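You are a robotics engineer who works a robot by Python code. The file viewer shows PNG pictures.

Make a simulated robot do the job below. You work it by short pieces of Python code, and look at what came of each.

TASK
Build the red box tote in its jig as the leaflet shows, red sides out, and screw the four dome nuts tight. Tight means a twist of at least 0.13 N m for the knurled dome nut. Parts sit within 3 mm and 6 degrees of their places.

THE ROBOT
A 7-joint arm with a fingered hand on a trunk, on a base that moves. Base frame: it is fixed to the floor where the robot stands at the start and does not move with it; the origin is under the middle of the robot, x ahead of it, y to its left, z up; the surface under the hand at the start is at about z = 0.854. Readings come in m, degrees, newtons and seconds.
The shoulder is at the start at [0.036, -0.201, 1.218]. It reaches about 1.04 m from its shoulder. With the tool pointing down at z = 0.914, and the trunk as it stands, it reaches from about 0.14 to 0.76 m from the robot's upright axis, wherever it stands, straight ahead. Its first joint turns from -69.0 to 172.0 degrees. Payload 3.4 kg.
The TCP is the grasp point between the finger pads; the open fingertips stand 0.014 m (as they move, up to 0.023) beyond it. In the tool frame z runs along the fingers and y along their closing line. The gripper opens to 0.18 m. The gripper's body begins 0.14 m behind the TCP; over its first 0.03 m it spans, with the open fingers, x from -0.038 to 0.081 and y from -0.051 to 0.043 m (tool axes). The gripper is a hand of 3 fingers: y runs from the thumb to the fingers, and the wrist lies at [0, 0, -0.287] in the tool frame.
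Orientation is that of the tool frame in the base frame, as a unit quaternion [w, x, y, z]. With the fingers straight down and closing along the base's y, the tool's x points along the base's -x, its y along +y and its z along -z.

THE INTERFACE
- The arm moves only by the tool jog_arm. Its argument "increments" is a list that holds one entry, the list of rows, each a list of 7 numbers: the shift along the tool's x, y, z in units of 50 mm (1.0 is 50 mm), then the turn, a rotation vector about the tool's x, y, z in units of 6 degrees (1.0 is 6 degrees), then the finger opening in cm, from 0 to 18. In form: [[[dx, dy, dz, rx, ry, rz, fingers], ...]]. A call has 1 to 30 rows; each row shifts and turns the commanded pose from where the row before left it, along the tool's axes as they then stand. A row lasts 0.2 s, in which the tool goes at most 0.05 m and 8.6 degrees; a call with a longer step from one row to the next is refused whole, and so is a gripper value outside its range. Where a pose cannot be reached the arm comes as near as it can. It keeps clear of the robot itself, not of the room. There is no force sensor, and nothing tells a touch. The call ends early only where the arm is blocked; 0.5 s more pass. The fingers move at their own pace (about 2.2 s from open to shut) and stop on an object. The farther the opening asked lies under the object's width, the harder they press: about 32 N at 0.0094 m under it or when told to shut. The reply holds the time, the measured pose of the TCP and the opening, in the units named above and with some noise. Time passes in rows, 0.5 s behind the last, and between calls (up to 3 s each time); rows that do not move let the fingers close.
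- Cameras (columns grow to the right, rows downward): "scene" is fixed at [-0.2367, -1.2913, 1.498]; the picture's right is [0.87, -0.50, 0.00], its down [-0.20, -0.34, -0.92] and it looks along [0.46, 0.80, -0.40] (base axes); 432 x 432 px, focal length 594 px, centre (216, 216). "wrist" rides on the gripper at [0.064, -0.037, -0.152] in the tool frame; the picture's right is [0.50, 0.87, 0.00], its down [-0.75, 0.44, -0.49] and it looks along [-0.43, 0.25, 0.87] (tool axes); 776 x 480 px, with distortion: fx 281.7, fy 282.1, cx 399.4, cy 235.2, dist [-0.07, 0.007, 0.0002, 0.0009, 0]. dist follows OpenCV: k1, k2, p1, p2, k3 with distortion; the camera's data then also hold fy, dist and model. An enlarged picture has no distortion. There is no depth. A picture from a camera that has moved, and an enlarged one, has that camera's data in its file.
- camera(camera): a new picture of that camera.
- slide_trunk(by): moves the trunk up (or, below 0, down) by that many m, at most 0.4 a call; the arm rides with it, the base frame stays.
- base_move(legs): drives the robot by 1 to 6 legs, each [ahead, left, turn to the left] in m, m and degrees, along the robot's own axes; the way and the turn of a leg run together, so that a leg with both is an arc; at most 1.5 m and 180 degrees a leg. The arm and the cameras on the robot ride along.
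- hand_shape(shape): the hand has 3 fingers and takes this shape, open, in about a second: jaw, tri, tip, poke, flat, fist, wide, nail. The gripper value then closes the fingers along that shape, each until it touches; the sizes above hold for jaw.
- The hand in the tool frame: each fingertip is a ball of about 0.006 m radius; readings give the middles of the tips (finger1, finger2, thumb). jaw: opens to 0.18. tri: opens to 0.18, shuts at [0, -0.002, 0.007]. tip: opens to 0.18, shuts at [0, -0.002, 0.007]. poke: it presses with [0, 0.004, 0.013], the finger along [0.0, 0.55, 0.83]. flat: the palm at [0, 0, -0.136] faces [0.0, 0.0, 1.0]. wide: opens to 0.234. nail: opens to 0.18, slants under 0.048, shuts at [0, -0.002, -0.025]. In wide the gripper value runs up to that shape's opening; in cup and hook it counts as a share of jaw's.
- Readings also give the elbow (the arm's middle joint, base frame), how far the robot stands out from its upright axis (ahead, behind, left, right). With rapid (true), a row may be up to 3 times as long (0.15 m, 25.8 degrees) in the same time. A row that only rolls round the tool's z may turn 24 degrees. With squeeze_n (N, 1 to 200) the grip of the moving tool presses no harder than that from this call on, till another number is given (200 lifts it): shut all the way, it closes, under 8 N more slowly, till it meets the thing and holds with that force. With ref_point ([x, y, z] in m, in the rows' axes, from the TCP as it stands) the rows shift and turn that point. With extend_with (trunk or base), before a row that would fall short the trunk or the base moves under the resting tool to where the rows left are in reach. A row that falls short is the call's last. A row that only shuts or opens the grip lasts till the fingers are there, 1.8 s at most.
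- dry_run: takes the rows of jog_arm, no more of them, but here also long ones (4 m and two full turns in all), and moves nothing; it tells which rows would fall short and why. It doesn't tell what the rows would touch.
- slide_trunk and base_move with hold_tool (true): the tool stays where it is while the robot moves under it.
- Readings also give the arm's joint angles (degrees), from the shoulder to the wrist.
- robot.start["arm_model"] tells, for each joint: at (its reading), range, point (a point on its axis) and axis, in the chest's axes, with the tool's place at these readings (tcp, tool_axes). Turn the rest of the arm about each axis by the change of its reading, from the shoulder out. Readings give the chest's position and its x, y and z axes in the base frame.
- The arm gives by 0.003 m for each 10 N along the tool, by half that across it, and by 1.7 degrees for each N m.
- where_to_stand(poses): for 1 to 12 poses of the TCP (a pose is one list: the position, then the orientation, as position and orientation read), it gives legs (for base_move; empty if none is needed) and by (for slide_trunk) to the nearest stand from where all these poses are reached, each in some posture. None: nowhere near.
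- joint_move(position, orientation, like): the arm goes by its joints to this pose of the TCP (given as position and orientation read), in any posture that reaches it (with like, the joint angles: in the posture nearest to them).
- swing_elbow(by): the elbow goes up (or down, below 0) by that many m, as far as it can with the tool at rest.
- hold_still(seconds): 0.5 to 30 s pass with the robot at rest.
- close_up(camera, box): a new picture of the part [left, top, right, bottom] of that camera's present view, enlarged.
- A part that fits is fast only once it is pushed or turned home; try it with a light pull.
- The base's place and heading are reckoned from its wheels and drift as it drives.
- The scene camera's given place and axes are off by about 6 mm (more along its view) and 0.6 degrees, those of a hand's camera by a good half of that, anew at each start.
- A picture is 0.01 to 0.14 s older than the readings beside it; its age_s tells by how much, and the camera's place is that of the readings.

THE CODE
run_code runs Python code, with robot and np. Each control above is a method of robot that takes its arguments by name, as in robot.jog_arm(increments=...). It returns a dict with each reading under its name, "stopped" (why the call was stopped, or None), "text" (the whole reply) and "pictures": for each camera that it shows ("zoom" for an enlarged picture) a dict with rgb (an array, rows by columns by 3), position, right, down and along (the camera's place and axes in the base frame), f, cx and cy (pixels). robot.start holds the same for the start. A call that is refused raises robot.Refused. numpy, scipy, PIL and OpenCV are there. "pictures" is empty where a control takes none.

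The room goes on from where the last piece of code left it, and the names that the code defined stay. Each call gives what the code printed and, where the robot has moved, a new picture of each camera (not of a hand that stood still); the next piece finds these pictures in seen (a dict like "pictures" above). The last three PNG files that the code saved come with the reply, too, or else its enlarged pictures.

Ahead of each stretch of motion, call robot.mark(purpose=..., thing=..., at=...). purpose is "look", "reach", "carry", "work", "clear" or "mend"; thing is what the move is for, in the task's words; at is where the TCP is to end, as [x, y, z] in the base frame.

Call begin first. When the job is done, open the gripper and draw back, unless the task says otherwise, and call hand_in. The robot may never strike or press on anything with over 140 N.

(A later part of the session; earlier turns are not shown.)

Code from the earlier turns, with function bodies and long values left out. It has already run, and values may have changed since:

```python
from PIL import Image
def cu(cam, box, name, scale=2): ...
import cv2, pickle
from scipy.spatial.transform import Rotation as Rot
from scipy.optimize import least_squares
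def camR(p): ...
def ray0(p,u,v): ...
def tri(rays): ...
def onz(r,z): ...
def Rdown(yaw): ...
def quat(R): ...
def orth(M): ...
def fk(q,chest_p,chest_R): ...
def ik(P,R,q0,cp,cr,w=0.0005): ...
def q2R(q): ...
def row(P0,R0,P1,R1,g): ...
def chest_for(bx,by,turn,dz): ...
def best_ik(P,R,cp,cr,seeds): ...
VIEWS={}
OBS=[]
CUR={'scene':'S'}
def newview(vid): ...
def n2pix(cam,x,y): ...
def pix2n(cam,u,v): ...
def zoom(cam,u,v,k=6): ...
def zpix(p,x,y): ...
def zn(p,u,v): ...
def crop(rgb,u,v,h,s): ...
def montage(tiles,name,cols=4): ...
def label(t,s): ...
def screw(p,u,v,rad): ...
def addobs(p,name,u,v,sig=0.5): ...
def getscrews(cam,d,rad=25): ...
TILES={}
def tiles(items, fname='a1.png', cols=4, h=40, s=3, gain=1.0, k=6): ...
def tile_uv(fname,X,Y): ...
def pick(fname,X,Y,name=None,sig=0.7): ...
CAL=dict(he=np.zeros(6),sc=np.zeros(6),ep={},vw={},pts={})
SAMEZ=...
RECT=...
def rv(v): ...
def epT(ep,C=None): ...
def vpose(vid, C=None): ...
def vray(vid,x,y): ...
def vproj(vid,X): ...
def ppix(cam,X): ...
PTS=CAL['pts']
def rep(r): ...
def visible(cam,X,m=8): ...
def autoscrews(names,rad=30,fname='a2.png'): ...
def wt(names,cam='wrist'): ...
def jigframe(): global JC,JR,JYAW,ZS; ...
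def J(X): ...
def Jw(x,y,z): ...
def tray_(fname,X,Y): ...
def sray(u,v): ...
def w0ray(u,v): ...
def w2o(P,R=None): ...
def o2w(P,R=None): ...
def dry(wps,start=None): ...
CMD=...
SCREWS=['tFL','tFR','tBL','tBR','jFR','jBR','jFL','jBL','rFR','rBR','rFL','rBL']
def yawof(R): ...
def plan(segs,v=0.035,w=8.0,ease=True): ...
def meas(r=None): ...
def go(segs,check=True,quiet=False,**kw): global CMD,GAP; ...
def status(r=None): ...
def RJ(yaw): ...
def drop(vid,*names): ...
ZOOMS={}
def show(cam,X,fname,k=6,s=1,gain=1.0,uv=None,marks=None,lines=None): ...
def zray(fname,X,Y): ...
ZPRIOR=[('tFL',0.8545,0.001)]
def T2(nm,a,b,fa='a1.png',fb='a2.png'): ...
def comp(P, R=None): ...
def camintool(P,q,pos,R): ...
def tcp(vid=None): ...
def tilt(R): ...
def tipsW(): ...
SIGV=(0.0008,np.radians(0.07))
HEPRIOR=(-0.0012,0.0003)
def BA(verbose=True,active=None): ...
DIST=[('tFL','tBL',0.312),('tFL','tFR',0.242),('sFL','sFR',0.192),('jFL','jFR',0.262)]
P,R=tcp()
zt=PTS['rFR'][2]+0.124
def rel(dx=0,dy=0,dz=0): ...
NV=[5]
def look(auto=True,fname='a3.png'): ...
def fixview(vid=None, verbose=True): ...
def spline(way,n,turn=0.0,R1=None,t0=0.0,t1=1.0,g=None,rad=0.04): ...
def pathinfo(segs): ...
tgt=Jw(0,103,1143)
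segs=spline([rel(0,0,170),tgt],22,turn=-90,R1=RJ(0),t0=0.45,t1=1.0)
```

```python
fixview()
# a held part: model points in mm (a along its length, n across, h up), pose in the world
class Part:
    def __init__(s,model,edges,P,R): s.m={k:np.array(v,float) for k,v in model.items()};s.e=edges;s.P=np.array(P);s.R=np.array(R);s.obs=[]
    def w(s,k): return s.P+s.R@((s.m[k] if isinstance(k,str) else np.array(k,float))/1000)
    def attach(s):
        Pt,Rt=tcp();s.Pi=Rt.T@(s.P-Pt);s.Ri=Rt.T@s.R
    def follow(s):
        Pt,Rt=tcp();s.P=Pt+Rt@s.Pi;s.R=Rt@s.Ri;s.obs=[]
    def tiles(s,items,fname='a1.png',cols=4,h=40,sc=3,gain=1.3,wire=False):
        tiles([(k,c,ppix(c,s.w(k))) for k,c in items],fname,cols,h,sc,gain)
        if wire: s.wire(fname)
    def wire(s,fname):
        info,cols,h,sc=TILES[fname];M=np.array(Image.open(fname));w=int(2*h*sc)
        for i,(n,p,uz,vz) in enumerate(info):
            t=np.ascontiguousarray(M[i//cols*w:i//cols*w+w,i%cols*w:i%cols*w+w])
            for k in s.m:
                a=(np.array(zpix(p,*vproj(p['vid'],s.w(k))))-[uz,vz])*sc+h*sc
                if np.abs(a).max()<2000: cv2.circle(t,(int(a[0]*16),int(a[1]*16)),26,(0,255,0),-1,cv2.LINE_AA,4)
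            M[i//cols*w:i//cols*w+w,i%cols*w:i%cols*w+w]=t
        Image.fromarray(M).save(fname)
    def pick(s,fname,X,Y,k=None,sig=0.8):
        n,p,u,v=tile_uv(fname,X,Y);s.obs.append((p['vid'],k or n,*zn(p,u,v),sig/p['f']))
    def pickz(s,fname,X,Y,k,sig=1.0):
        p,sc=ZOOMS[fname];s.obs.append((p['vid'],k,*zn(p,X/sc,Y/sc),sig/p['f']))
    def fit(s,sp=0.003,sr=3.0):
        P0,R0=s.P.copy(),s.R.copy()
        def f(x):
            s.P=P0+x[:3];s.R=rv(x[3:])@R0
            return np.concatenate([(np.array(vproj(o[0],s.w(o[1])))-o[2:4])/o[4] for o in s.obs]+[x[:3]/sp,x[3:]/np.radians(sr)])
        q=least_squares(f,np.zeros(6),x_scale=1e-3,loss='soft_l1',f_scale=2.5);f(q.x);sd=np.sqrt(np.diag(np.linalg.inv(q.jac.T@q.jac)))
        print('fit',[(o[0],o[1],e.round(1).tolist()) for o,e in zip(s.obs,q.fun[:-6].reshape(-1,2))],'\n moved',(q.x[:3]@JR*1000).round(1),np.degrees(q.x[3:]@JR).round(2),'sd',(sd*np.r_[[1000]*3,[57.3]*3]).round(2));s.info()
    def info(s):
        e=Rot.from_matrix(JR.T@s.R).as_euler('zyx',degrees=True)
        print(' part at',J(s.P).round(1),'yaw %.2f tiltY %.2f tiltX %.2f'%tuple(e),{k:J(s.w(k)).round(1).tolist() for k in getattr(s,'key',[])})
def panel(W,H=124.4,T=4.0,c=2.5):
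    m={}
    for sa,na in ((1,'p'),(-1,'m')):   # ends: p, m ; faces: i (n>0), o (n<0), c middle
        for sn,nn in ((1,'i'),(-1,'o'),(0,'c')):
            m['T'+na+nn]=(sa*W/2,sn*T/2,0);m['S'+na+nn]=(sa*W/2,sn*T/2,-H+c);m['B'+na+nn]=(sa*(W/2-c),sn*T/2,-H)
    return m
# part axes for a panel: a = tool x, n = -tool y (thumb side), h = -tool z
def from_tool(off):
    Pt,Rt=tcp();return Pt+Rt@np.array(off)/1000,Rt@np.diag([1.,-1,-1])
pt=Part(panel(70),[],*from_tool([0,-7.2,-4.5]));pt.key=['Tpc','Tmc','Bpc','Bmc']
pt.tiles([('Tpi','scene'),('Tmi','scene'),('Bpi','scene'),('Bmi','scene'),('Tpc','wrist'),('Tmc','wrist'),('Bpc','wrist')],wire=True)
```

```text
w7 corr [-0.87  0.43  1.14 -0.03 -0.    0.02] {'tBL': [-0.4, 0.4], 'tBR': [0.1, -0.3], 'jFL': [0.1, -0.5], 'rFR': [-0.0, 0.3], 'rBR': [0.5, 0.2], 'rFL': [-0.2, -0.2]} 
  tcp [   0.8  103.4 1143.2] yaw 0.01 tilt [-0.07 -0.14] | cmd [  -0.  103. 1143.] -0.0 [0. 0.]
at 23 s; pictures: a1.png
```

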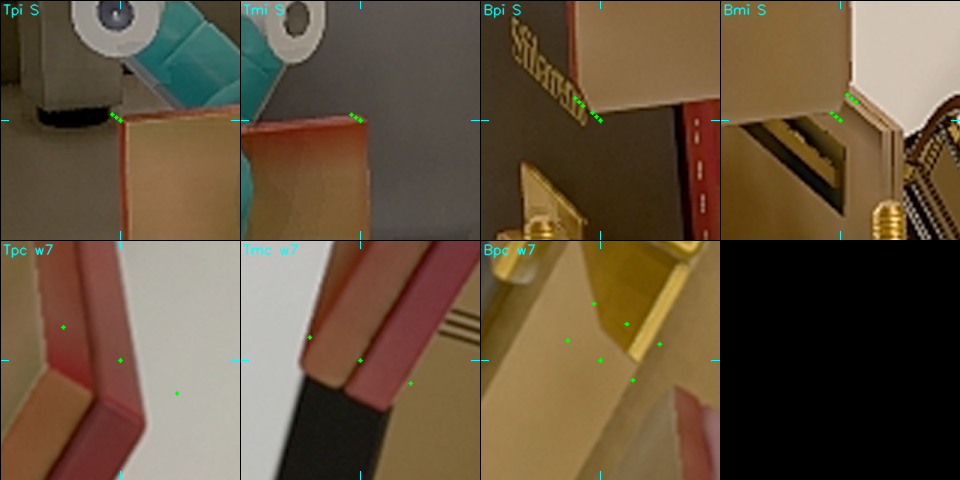

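```python
for xy,k in [((128,123),'Tpi'),((367,121),'Tmi'),((596,114),'Bpi'),((843,108),'Bmi'),((94,398),'Tpc'),((343,389),'Tmc')]: pt.pick('a1.png',*xy,k,1.0)
uv=n2pix('wrist',*zn(ZOOMS['a2.png'][0],628/1.5,322/1.5))
tiles([('bot','wrist',uv),('sFL','wrist',ppix('wrist',PTS['sFL']))],'a2.png',cols=2,h=70,s=4,gain=1.3)
```

```text
at 23 s; pictures: a2.png
```

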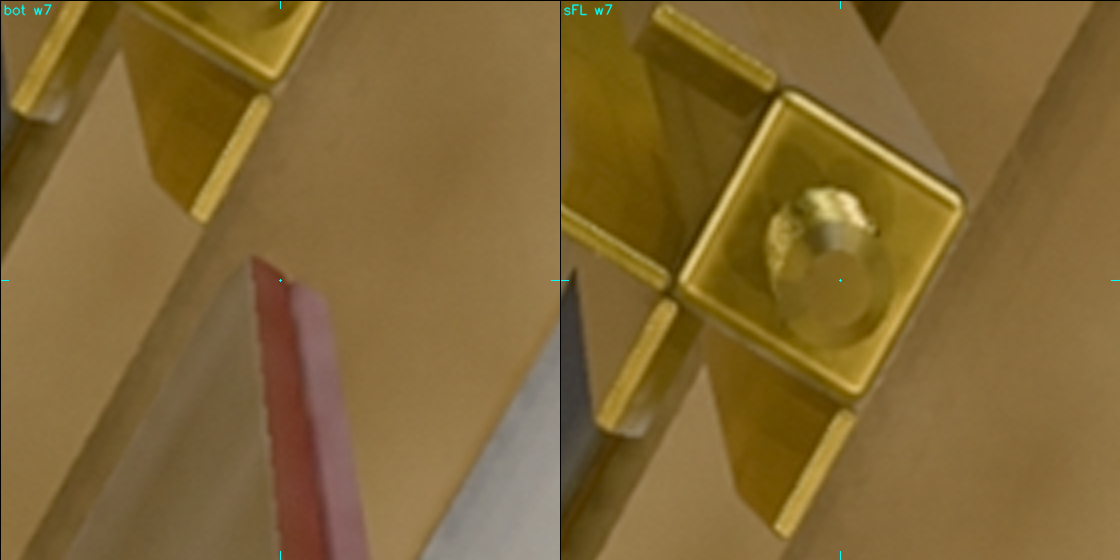

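```python
pt.pick('a2.png',291,280,'Spc',1.0);pt.pick('a2.png',251,256,'Spi',1.0);pick('a2.png',838,286,'sFL',1.0)
fixview()
pt.fit();pt.attach();print(pt.Pi*1000,np.degrees(Rot.from_matrix(pt.Ri@np.diag([1.,-1,-1])).as_rotvec()))
```

```text
w7 corr [-1.19  0.41  1.05 -0.02 -0.04  0.02] {'tBL': [-0.3, 0.5], 'tBR': [0.0, -0.1], 'jFL': [0.0, -0.3], 'rFR': [-0.0, 0.5], 'rBR': [0.4, 0.1], 'rFL': [-0.2, -0.0], 'sFL': [0.2, -0.7]} 
  tcp [   0.5  103.3 1143.1] yaw 0.01 tilt [-0.03 -0.13] | cmd [  -0.  103. 1143.] -0.0 [0. 0.]
fit [('S', 'Tpi', [0.1, -0.5]), ('S', 'Tmi', [0.3, -0.0]), ('S', 'Bpi', [0.5, -1.6]), ('S', 'Bmi', [-2.4, 0.3]), ('w7', 'Tpc', [-0.0, 0.2]), ('w7', 'Tmc', [0.3, -0.8]), ('w7', 'Spc', [0.1, 0.6]), ('w7', 'Spi', [-0.8, -0.1])] 
 moved [ 1.2 -0.  -0.2] [ 2.66 -0.06  0.05] sd [0.1  0.08 0.19 0.07 0.06 0.12]
 part at [   1.9   96.1 1147.5] yaw -179.94 tiltY 0.01 tiltX 2.52 {'Tpc': [-33.1, 96.1, 1147.5], 'Tmc': [36.9, 96.2, 1147.5], 'Bpc': [-30.6, 101.6, 1023.2], 'Bmc': [34.4, 101.6, 1023.2]}
[-1.4044 -7.2007 -4.3518] [-2.6541 -0.0255 -0.0498]
at 23 s; pictures: none, as the robot has not moved
```

```python
def RP(yaw): return JR@rv([0,0,np.radians(yaw)])
def aim(part,P,R,useerr=True):
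    # command that brings the held part to the pose (P,R), allowing for the arm's standing error
    Rt=R@part.Ri.T;Pt=np.asarray(P)-Rt@part.Pi
    Pa,Ra=tcp();Pw,Rw=o2w(*CMD)
    if useerr: return dict(P=Pt-(Pa-Pw),R=Rw@Ra.T@Rt)
    return dict(P=Pt,R=Rt)
ZP=(ZS-0.014)*1000
r=go([dict(**aim(pt,Jw(0,96,ZP+124.4+2),RP(180)),n=5)])
look();fixview();pt.follow();pt.info()
pt.tiles([('Tpi','scene'),('Tmi','scene'),('Bpi','scene'),('Bmi','scene'),('Tpc','wrist'),('Tmc','wrist'),('Spc','wrist')],wire=True)
show('scene',Jw(0,96,940),'a2.png',k=6,s=2,gain=1.3,marks=[Jw(-46,91,z) for z in (866,870,874)]+[Jw(36,85,z) for z in (866,870,874)])
```

```text
t 24.9 jig [  -0.1  103.2 1116. ] yaw 0.04 err mm [ 1.8  0.5 -0.4] err deg [ 0.34 -0.01  0.1 ] gap 0.0091 q [118.2, 45.6, -119.8, 112.0, -76.1, 77.1, 156.7] 
   tips [[3.8, -1.2, 6.6], [-3.9, -0.4, 6.9], [0.2, -13.5, 5.5]] base [-0.0503, 0.2482, -0.2] chest [-0.043, 0.2409, 1.3689]
w8 corr [-0.97  0.63  0.49  0.05 -0.02  0.03] {'tBL': [-1.4, 0.2], 'tBR': [0.3, 0.3], 'jFL': [-0.3, 0.2], 'jBL': [22.5, -3.2], 'rFR': [-0.6, -0.2], 'rBR': [-0.7, 1.1], 'rFL': [0.0, 0.7]} 
  tcp [  -1.4  104.3 1116.1] yaw 0.02 tilt [-0.01 -2.25] | cmd [  -1.9  102.7 1116.4] -0.06 [ 0.01 -2.52]
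 part at [  -0.    97.3 1120.8] yaw -179.93 tiltY -0.01 tiltX 0.40 {'Tpc': [-35.0, 97.2, 1120.8], 'Tmc': [35.0, 97.3, 1120.8], 'Bpc': [-32.5, 98.1, 996.4], 'Bmc': [32.5, 98.2, 996.4]}
at 25 s; pictures: scene, wrist, a3.png, a1.png, a2.png
```

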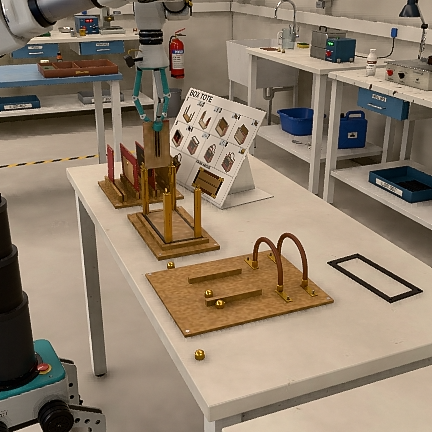

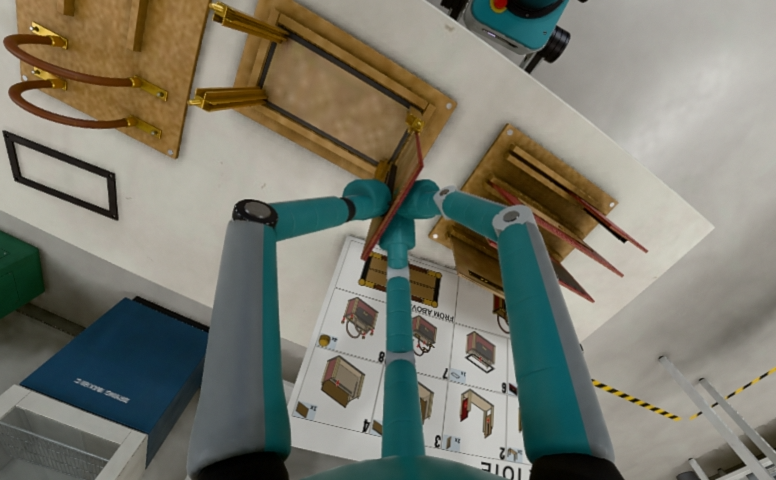

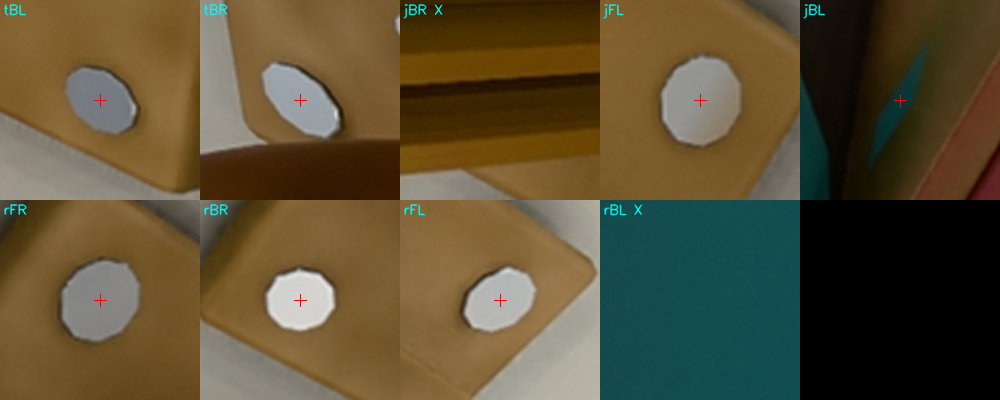

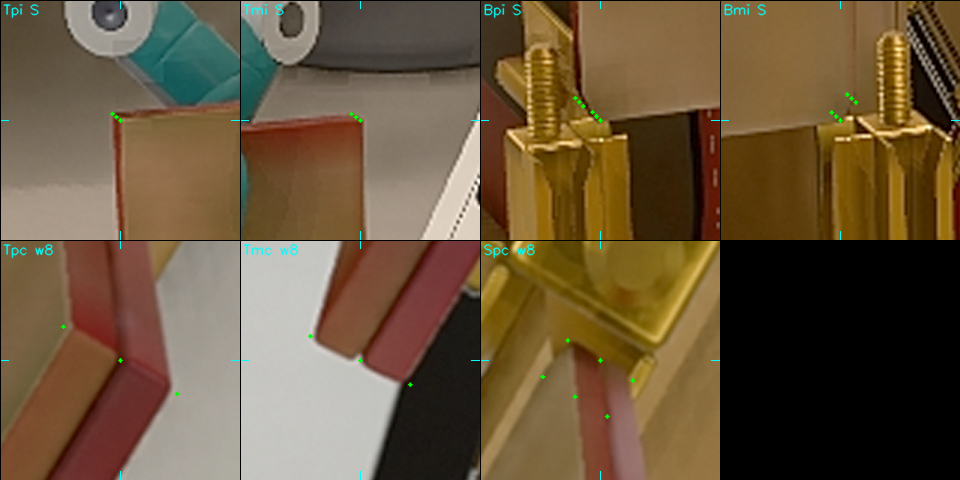

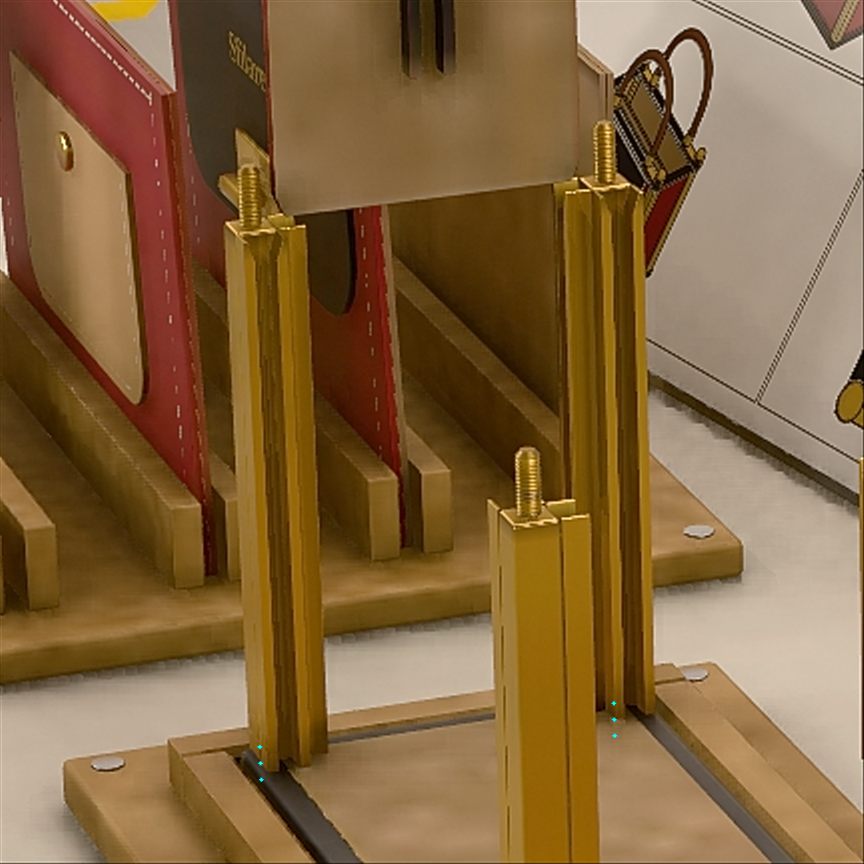

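```python
OBS[:]=[o for o in OBS if o[1] not in('jBL','rBL')];SCREWS=[s for s in SCREWS if s not in('jBL','rBL')]
fixview();pt.follow();pt.info()
a=aim(pt,Jw(0,96,ZP+124.4+0),RP(180));b=aim(pt,Jw(0,96,ZP+124.4-30),RP(180))
r=go([dict(**a,n=2,ease=False),dict(**b,n=6)])
look();fixview();pt.follow();pt.info()
pt.tiles([('Tpi','scene'),('Tmi','scene'),('Bpi','scene'),('Bmi','scene'),('Tpc','wrist'),('Tmc','wrist'),((35,0,-94),'wrist')][:6],wire=True)
show('wrist',Jw(-35,96,995),'a2.png',k=6,s=1,gain=1.3)
```

```text
w8 corr [-0.81  0.4   0.63  0.07 -0.    0.03] {'tBL': [-0.7, 0.1], 'tBR': [0.4, 0.0], 'jFL': [0.6, -0.1], 'rFR': [-0.1, -0.6], 'rBR': [0.1, 0.6], 'rFL': [-0.2, 0.0]} 
  tcp [  -1.3  104.1 1116.3] yaw 0.02 tilt [-0.03 -2.24] | cmd [  -1.9  102.7 1116.4] -0.06 [ 0.01 -2.52]
 part at [   0.1   97.1 1120.9] yaw -179.93 tiltY 0.00 tiltX 0.42 {'Tpc': [-34.9, 97.1, 1120.9], 'Tmc': [35.1, 97.1, 1120.9], 'Bpc': [-32.4, 98.0, 996.5], 'Bmc': [32.6, 98.0, 996.5]}
t 26.9 jig [  -2.8  101.5 1084.9] yaw 0.04 err mm [-0.8 -0.1  0.2] err deg [ 0.08 -0.05  0.17] gap 0.009 q [115.4, 45.1, -121.0, 112.5, -79.4, 74.9, 158.2] 
   tips [[3.8, -1.2, 6.6], [-3.9, -0.4, 6.9], [0.2, -13.5, 5.5]] base [-0.0504, 0.2482, -0.2] chest [-0.043, 0.2409, 1.3689]
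w9 corr [-0.08  0.82  0.62 -0.   -0.02  0.03] {'tBL': [-0.1, 0.4], 'jFL': [0.6, -0.5], 'rFR': [-0.3, 0.1], 'rBR': [0.0, -0.1], 'rFL': [-0.1, 0.2]} 
  tcp [  -2.3  102.  1085.3] yaw 0.03 tilt [ 0.11 -2.79] | cmd [  -2.1  101.5 1084.7] -0.13 [ 0.   -2.94]
 part at [  -0.9   95.  1090. ] yaw -179.92 tiltY -0.14 tiltX -0.13 {'Tpc': [-35.9, 95.0, 1089.9], 'Tmc': [34.1, 95.1, 1090.1], 'Bpc': [-33.1, 94.7, 965.5], 'Bmc': [31.9, 94.8, 965.7]}
at 27 s; pictures: scene, wrist, a3.png, a1.png, a2.png
```

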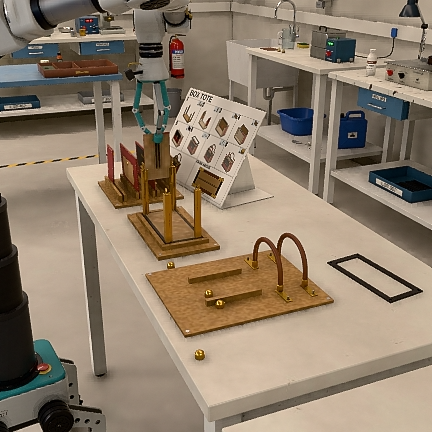

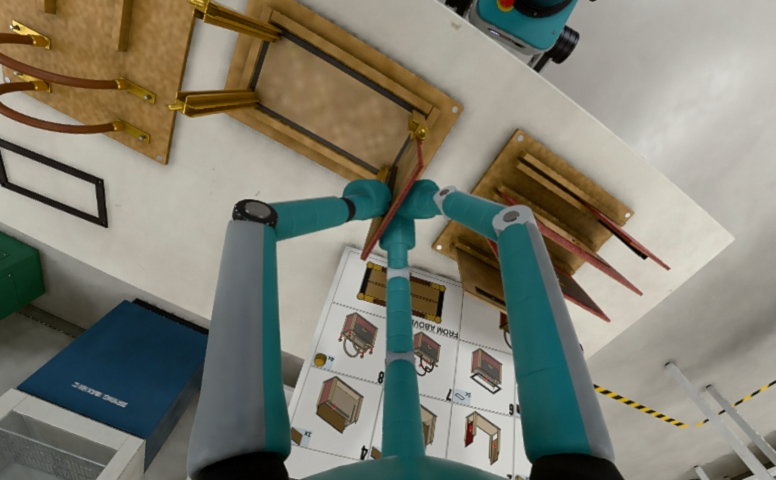

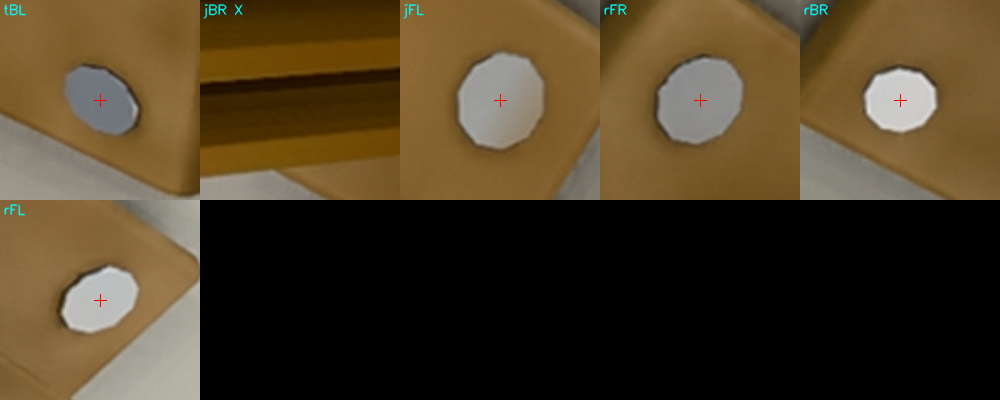

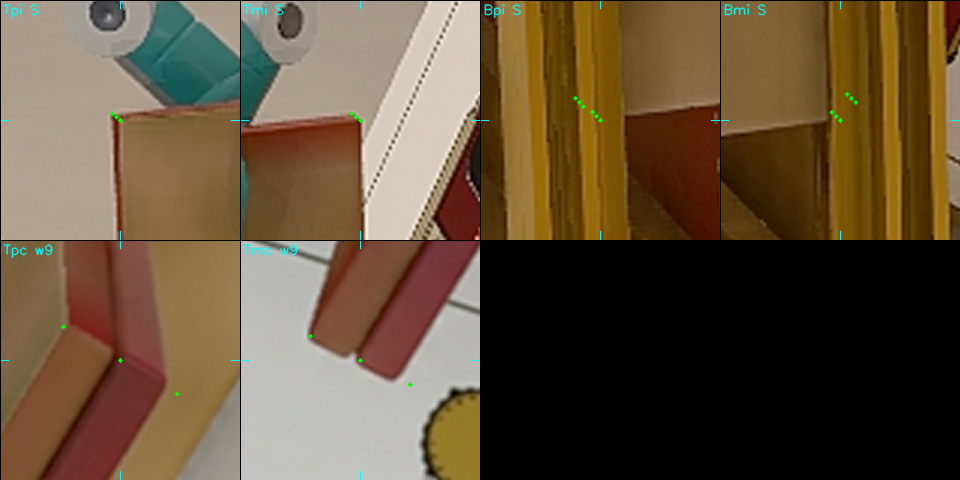

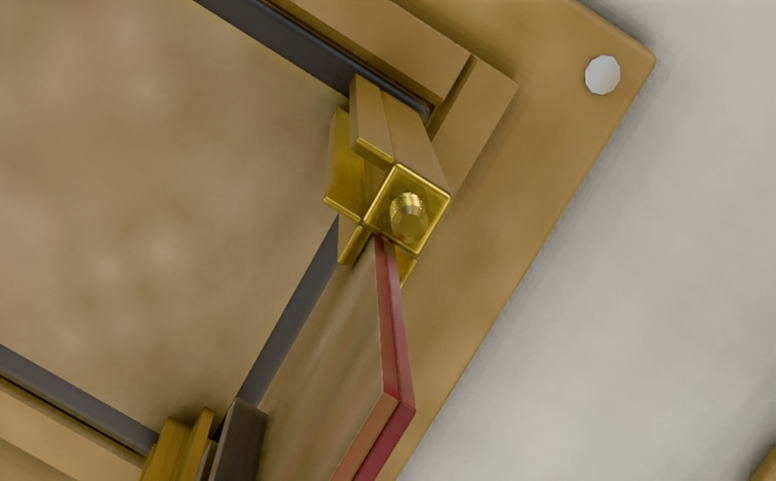

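```python
def aim(part,P,R,k=0.5):
    Rt=R@part.Ri.T;Pt=np.asarray(P)-Rt@part.Pi
    Pa,Ra=tcp();Pw,Rw=o2w(*CMD)
    return dict(P=Pt-k*(Pa-Pw),R=rv(k*Rot.from_matrix(Rw@Ra.T).as_rotvec())@Rt)
r=go([dict(**aim(pt,Jw(0,96,993.7),RP(180),0.7),v=0.010)])
look();fixview();pt.follow();pt.info()
pt.tiles([('Tpi','scene'),('Tmi','scene'),('Tpc','wrist'),('Tmc','wrist')],wire=True)
show('scene',Jw(0,96,935),'a2.png',k=6,s=2,gain=1.3)
```

```text
t 29.7 jig [ -1.4 102.7 990.2] yaw 0.04 err mm [-0.2  0.1  1.6] err deg [ 0.   -0.04  0.2 ] gap 0.0091 q [106.7, 42.1, -125.5, 109.9, -87.2, 66.0, 160.7] 
   tips [[3.8, -1.2, 6.6], [-3.2, -0.8, 7.2], [0.2, -13.5, 5.5]] base [-0.0503, 0.2482, -0.2] chest [-0.0429, 0.241, 1.3693]
w10 corr [-1.2  -0.96  0.47 -0.05 -0.01  0.01] {'tBL': [-0.1, -0.3], 'jFL': [-0.5, -0.4], 'rFR': [0.0, 0.2], 'rBR': [0.8, 0.4], 'rFL': [-0.2, -0.1]} 
  tcp [ -0.5 103.1 990. ] yaw 0.01 tilt [-0.14 -2.79] | cmd [ -1.2 102.7 988.6] -0.16 [-0.1  -2.76]
 part at [  0.9  96.1 994.7] yaw -179.93 tiltY 0.11 tiltX -0.14 {'Tpc': [-34.1, 96.1, 994.8], 'Tmc': [35.9, 96.2, 994.6], 'Bpc': [-31.8, 95.8, 870.4], 'Bmc': [33.2, 95.9, 870.2]}
at 30 s; pictures: scene, wrist, a3.png, a1.png, a2.png
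```

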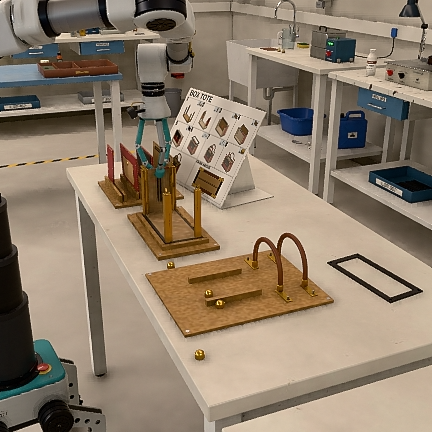

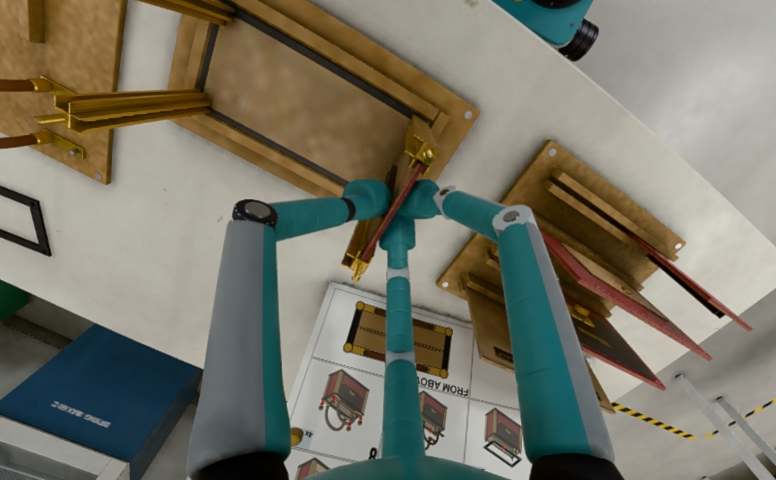

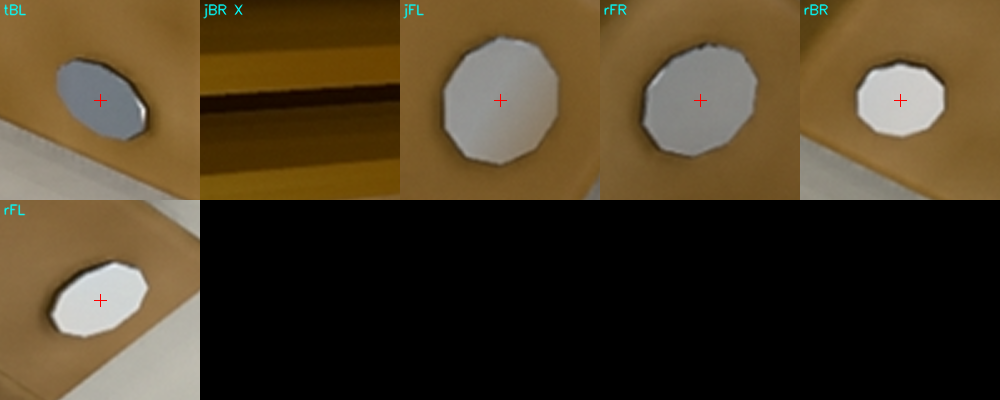

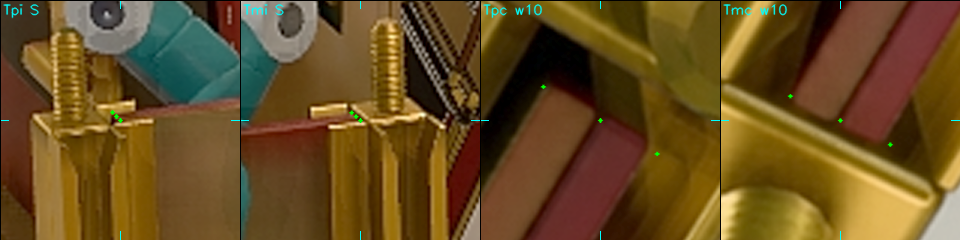

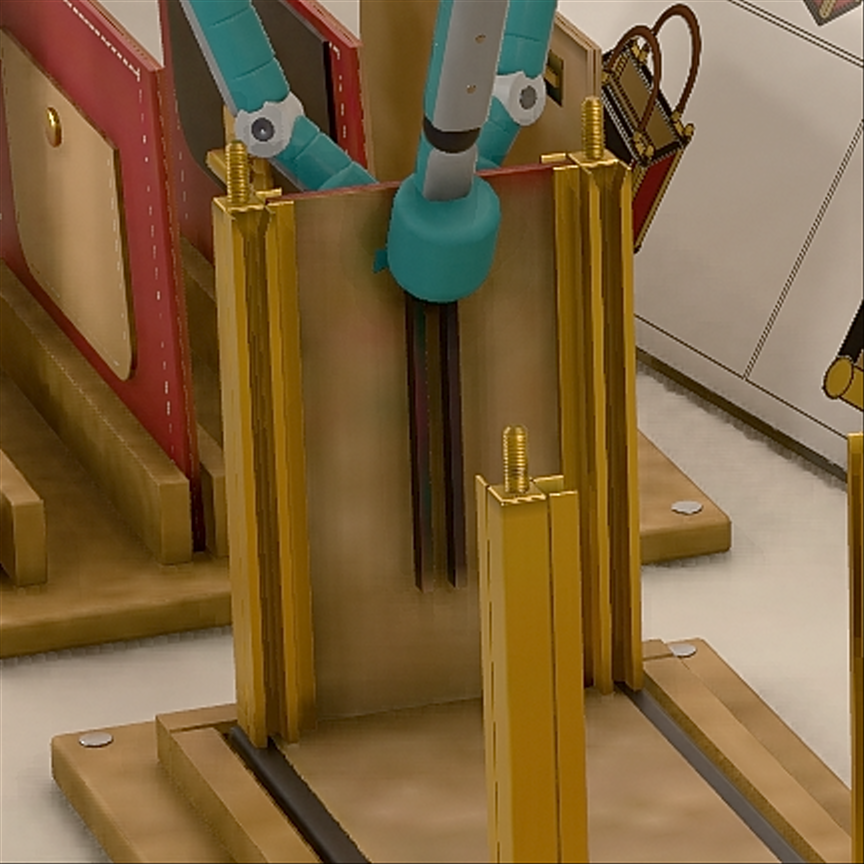

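```python
robot.mark(purpose='clear',thing='first side panel',at=w2o(rel(0,0,40)).tolist())
r=go([dict(g=3.2,n=1)],quiet=True)
robot.mark(purpose='reach',thing='second side panel',at=w2o(Jw(-68,380,977)).tolist())
segs=spline([rel(0,0,55),Jw(-68.5,380,1043),Jw(-68.5,379.5,991)],20,turn=90,R1=RJ(90),t0=0.15,t1=0.85,rad=0.03);pathinfo(segs)
r=go(segs)
look();fixview()
show('scene',Jw(-61,380,960),'a1.png',k=6,s=2,gain=1.3,marks=tipsW())
show('wrist',None,'a2.png',k=3.5,s=1.5,gain=1.3,uv=(400,195),marks=tipsW())
```

```text
rows 20 max step 21.85012700402501 max turn 6.443161010699024
[([-1, 103, 993], 0), ([-1, 103, 1004], 0), ([-1, 103, 1020], 0), ([-4, 113, 1039], 6), ([-9, 134, 1044], 13), ([-14, 155, 1043], 19), ([-19, 176, 1043], 26), ([-24, 197, 1043], 32), ([-29, 219, 1043], 38), ([-35, 240, 1043], 45), ([-40, 261, 1043], 51), ([-45, 282, 1043], 58), ([-50, 304, 1043], 64), ([-55, 325, 1043], 71), ([-60, 346, 1043], 77), ([-65, 367, 1040], 84), ([-68, 379, 1023], 90), ([-69, 380, 1006], 90), ([-69, 380, 995], 90), ([-69, 380, 991], 90)]
t 35.7 jig [-67.1 380.5 992.4] yaw 90.26 err mm [1.4 1.  1.4] err deg [ 0.33 -0.14  0.26] gap 0.0321 q [98.0, 5.2, -112.4, 93.9, -83.5, 67.9, 92.8] 
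   tips [[18.7, 11.0, 5.9], [-20.0, 11.2, 6.2], [0.1, -23.7, 7.2]] base [-0.0503, 0.2482, -0.2] chest [-0.0442, 0.2454, 1.3701]
w11 corr [ 2.9  -1.28  0.77 -0.09 -0.06 -0.68] {'rFR': [0.7, 0.2], 'rFL': [-1.1, -0.4]} 
  tcp [-64.5 380.3 991.9] yaw 89.56 tilt [0.16 0.2 ] | cmd [-68.5 379.5 991. ] 90.0 [-0.  0.]
at 36 s; pictures: scene, wrist, a3.png, a1.png, a2.png
```

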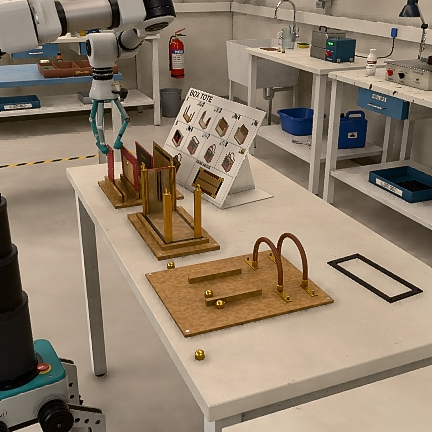

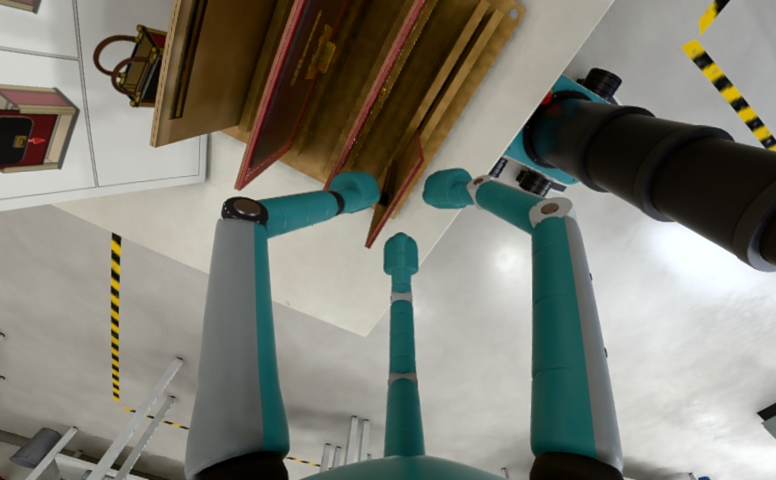

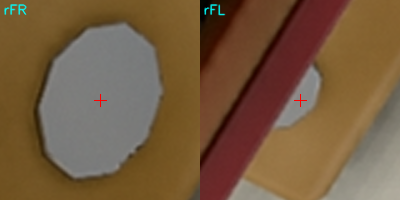

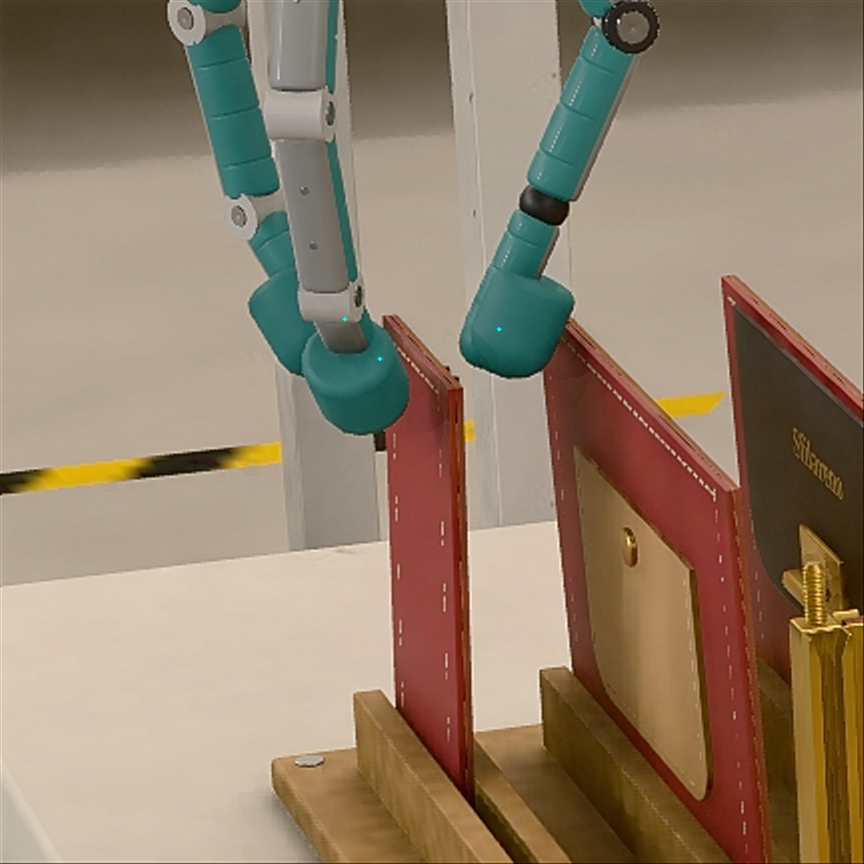

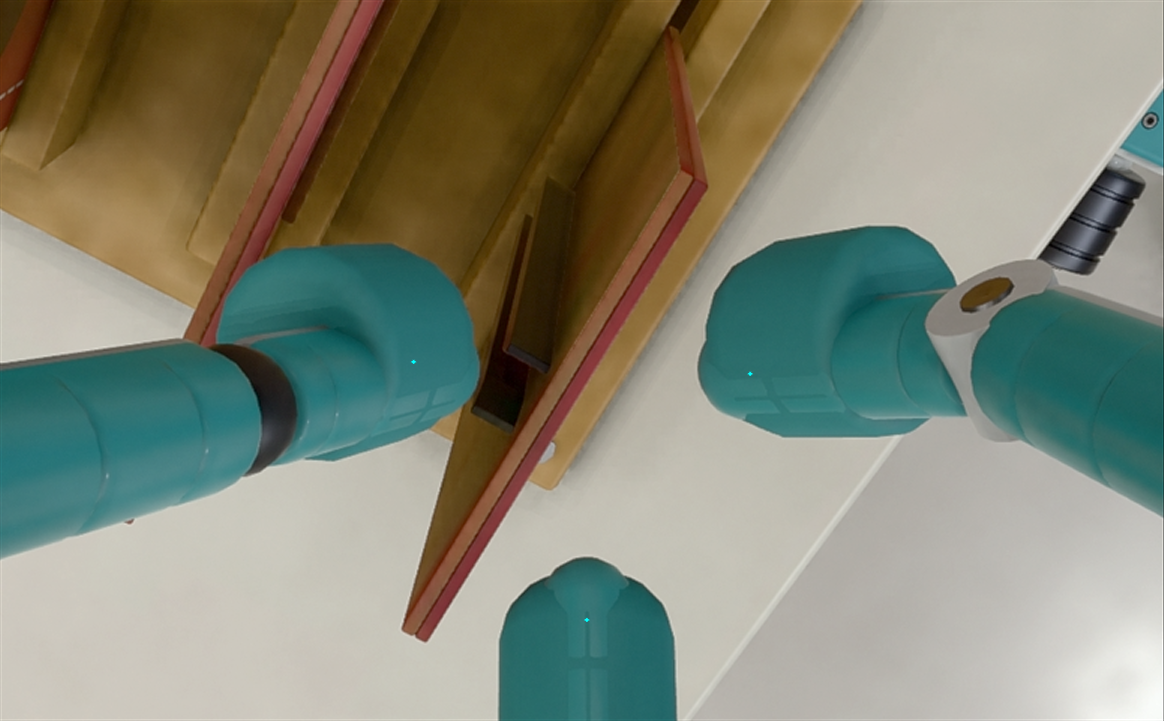

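```python
drop(CUR['wrist'],'rFL')
def autoscrews(names,rad=30,fname=None,verbose=False):
    T=[]
    for n in names:
        if not visible('wrist',PTS[n],6): continue
        u,v=ppix('wrist',PTS[n]);p=zoom('wrist',u,v);uz,vz=zpix(p,*vproj(p['vid'],PTS[n]))
        s=screw(p,uz,vz,rad)
        if not s: continue
        th=np.linspace(0,2*np.pi,24,endpoint=False);C=PTS[n]+0.004*np.c_[np.cos(th),np.sin(th),0*th]
        A=cv2.contourArea(np.array(zpix(p,*vproj(p['vid'],C))).T.astype(np.float32));ratio=s[2]/A
        ok=0.86<ratio<1.1
        if verbose or not ok: print(n,'area ratio',round(ratio,2),'' if ok else 'dropped',end='; ')
        if ok: addobs(p,n,s[0],s[1])
        t=crop(p['rgb'],s[0],s[1],40,2.5);cv2.drawMarker(t,(100,100),(255,0,0),0,12,1);T.append(label(t,n+('' if ok else ' X')))
    if fname and T: montage(T,fname,5)
def look(fname=None,fix=True):
    NV[0]+=1;newview('w%d'%NV[0]);autoscrews(SCREWS,30,fname)
    if fix: fixview()
autoscrews(SCREWS,verbose=True);fixview()
A=T2('s2 near',(694,178),(457,387),'a2.png','a1.png');B=T2('s2 far',(414,635),(391,317),'a2.png','a1.png')
zt=PTS['rFR'][2]+0.124
for a,z in [((694,178),zt),((414,635),zt),((505,348),zt-.007),((548,368),zt-.007),((472,410),zt-.007),((513,429),zt-.007)]: print(a,J(onz(zray('a2.png',*a),z)).round(1))
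print([J(t).round(1) for t in tipsW()])
```

```text
rFR area ratio 0.91 ; rFL area ratio 0.17 dropped; w11 corr [ 1.59 -0.95 -0.04 -0.03 -0.05  0.02] {'rFR': [-0.1, -0.1]} 
  tcp [-66.6 380.1 991.2] yaw 90.26 tilt [0.14 0.26] | cmd [-68.5 379.5 991. ] 90.0 [-0.  0.]
s2 near [-60.3 346.1 981.1] [0.24 0.24]
s2 far [-60.4 415.9 980.5] [0.24 0.24]
(694, 178) [-60.7 346.2 980.6]
(414, 635) [-60.6 416.  980.6]
(505, 348) [-52.9 377.  973.6]
(548, 368) [-58.8 376.7 973.6]
(472, 410) [-53.2 386.4 973.6]
(513, 429) [-59.  386.1 973.6]
[array([-77.5, 361.4, 985.1]), array([-77.9, 400.1, 985. ]), array([-42.9, 380.2, 984. ])]
at 36 s; pictures: 280_zoom.png, 281_zoom.png
```

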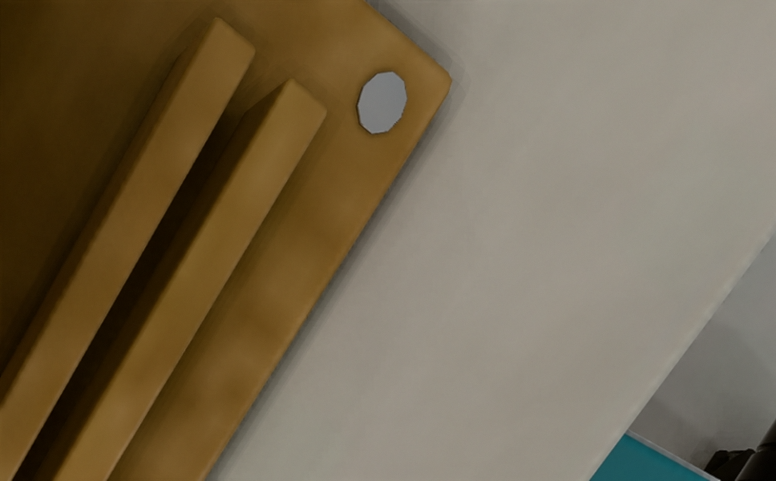

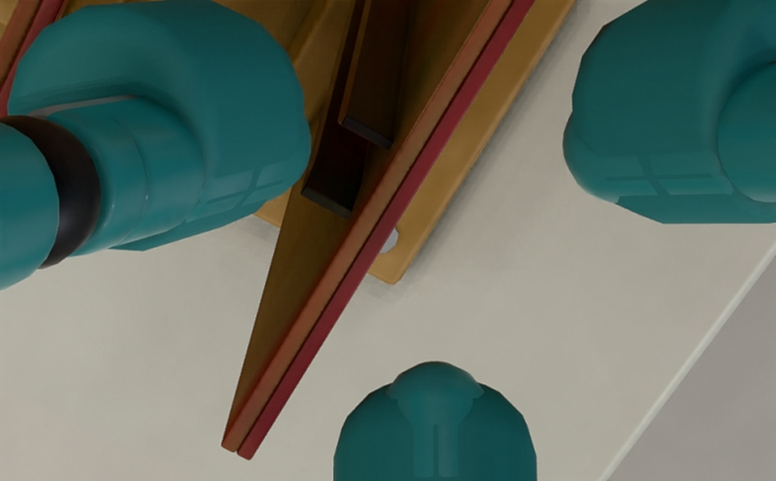

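```python
r=go([dict(P=rel(-1.0,1.0,-5),n=2,ease=False),dict(P=rel(-1.0,1.0,-15),n=4,ease=False),dict(g=0,n=1)],squeeze_n=20)
if r and not r['stopped'] and 0.004<r['finger_gap']<0.013:
    robot.mark(purpose='carry',thing='second side panel',at=w2o(Jw(0,-103,990)).tolist())
    Rt=RP(0)@pt.Ri.T
    segs=spline([rel(0,0,172),Jw(0,-60,1148),Jw(0,-103,1134)],28,turn=90,R1=Rt,t0=0.3,t1=0.95,rad=0.05);pathinfo(segs)
    r=go(segs)
    look()
    p1=pt;pt=Part(panel(70,T=3.5),[],p1.P,p1.R);pt.key=p1.key;pt.Pi=p1.Pi.copy();pt.Pi[0]=0;pt.Ri=p1.Ri.copy();pt.follow();pt.info()
    pt.tiles([('Tpo','scene'),('Tmo','scene'),('Bpo','scene'),('Bmo','scene'),('Tpc','wrist'),('Tmc','wrist'),('Spc','wrist')],wire=True)
```

```text
t 38.6 jig [-70.6 380.2 976.7] yaw 90.26 err mm [-1.1 -0.3  0.7] err deg [ 0.33 -0.14  0.26] gap 0.0098 q [96.6, 4.7, -113.3, 93.4, -84.7, 66.9, 93.2] 
   tips [[4.7, 4.3, 6.6], [-4.8, 3.5, 4.8], [0.4, -10.4, 5.6]] base [-0.0504, 0.2482, -0.2] chest [-0.0442, 0.2454, 1.3701]
rows 28 max step 25.824529615567993 max turn 4.944466830914726
[([-70, 380, 981], 90), ([-70, 380, 994], 90), ([-70, 380, 1014], 90), ([-70, 380, 1039], 90), ([-70, 380, 1065], 90), ([-70, 380, 1091], 90), ([-69, 378, 1117], 90), ([-67, 365, 1138], 90), ([-63, 341, 1147], 93), ([-59, 316, 1148], 98), ([-55, 290, 1148], 103), ([-51, 265, 1148], 108), ([-47, 239, 1148], 113), ([-43, 214, 1148], 118), ([-39, 188, 1148], 123), ([-35, 163, 1148], 128), ([-31, 137, 1148], 133), ([-27, 112, 1148], 137), ([-23, 86, 1148], 142), ([-19, 61, 1148], 147), ([-15, 35, 1148], 152), ([-11, 10, 1148], 157), ([-7, -16, 1148], 162), ([-4, -41, 1147], 167), ([-1, -67, 1144], 172), ([0, -86, 1139], 177), ([0, -98, 1136], 180), ([0, -103, 1134], 180)]
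t 44.7 jig [   0.8 -103.6 1134.7] yaw 180.16 err mm [ 0.8 -0.6  0.7] err deg [0.21 0.08 0.21] gap 0.0099 q [106.8, 80.3, -100.6, 110.2, -83.4, 93.0, -53.0] 
   tips [[3.7, 2.6, 4.7], [-2.3, 2.9, 4.6], [-0.4, -8.9, 4.8]] base [-0.0504, 0.2482, -0.2] chest [-0.0456, 0.2392, 1.3687]
jBR area ratio 0.85 dropped; w12 corr [ 1.23  0.49  1.8   0.03 -0.04  0.02] {'tFL': [2.6, 2.1], 'tBL': [0.9, 0.8], 'tBR': [-0.1, -0.5], 'jFR': [-23.4, -30.9], 'rFR': [0.1, 0.7], 'rFL': [-0.1, -0.2]} 
  tcp [   2.4 -100.3 1133.7] yaw 180.06 tilt [0.   2.86] | cmd [   0. -103. 1134.] 179.95 [0.03 2.65]
 part at [   2.4  -93.3 1138.4] yaw 0.11 tiltY 0.02 tiltX 0.21 {'Tpc': [37.4, -93.3, 1138.4], 'Tmc': [-32.6, -93.4, 1138.5], 'Bpc': [34.9, -92.8, 1014.0], 'Bmc': [-30.1, -93.0, 1014.1]}
at 45 s; pictures: scene, wrist, a1.png
```

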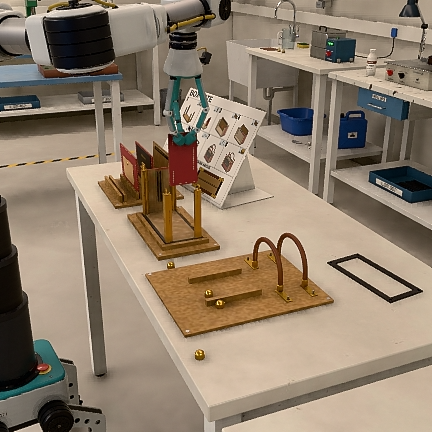

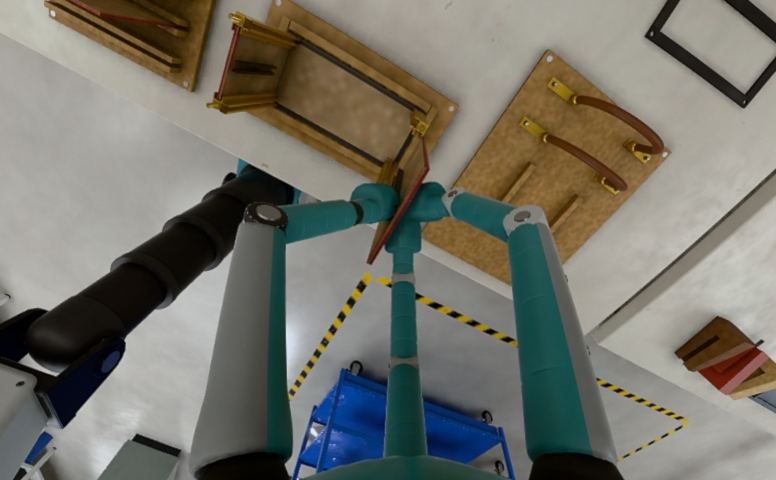

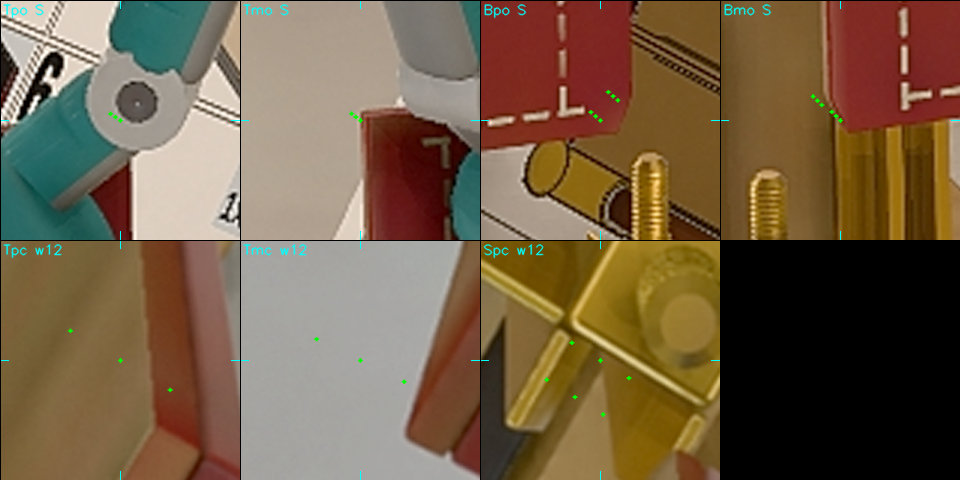

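```python
drop(CUR['wrist'],'jFR')
PTS['jBL']=PTS['jFL']+PTS['jBR']-PTS['jFR']
montage(getscrews('wrist',{n:ppix('wrist',PTS[n]) for n in ['jBR','jBL','tFL','rFL']}),'a3.png',5)
tiles(wt(['sBR','sFL','sBL','p1L','p2L','fFL','fFR']),'a2.png',cols=4)
pt.P=pt.P+JR@np.array([0,-0.0045,0.0005]);pt.R=rv(JR@np.array([np.radians(-1.5),0,0]))@pt.R
pt.tiles([('Tpo','scene'),('Tmo','scene'),('Bpo','scene'),('Bmo','scene'),('Tpc','wrist'),('Tmc','wrist'),('Spc','wrist')],wire=True)
```

```text
at 45 s; pictures: a3.png, a2.png, a1.png
```

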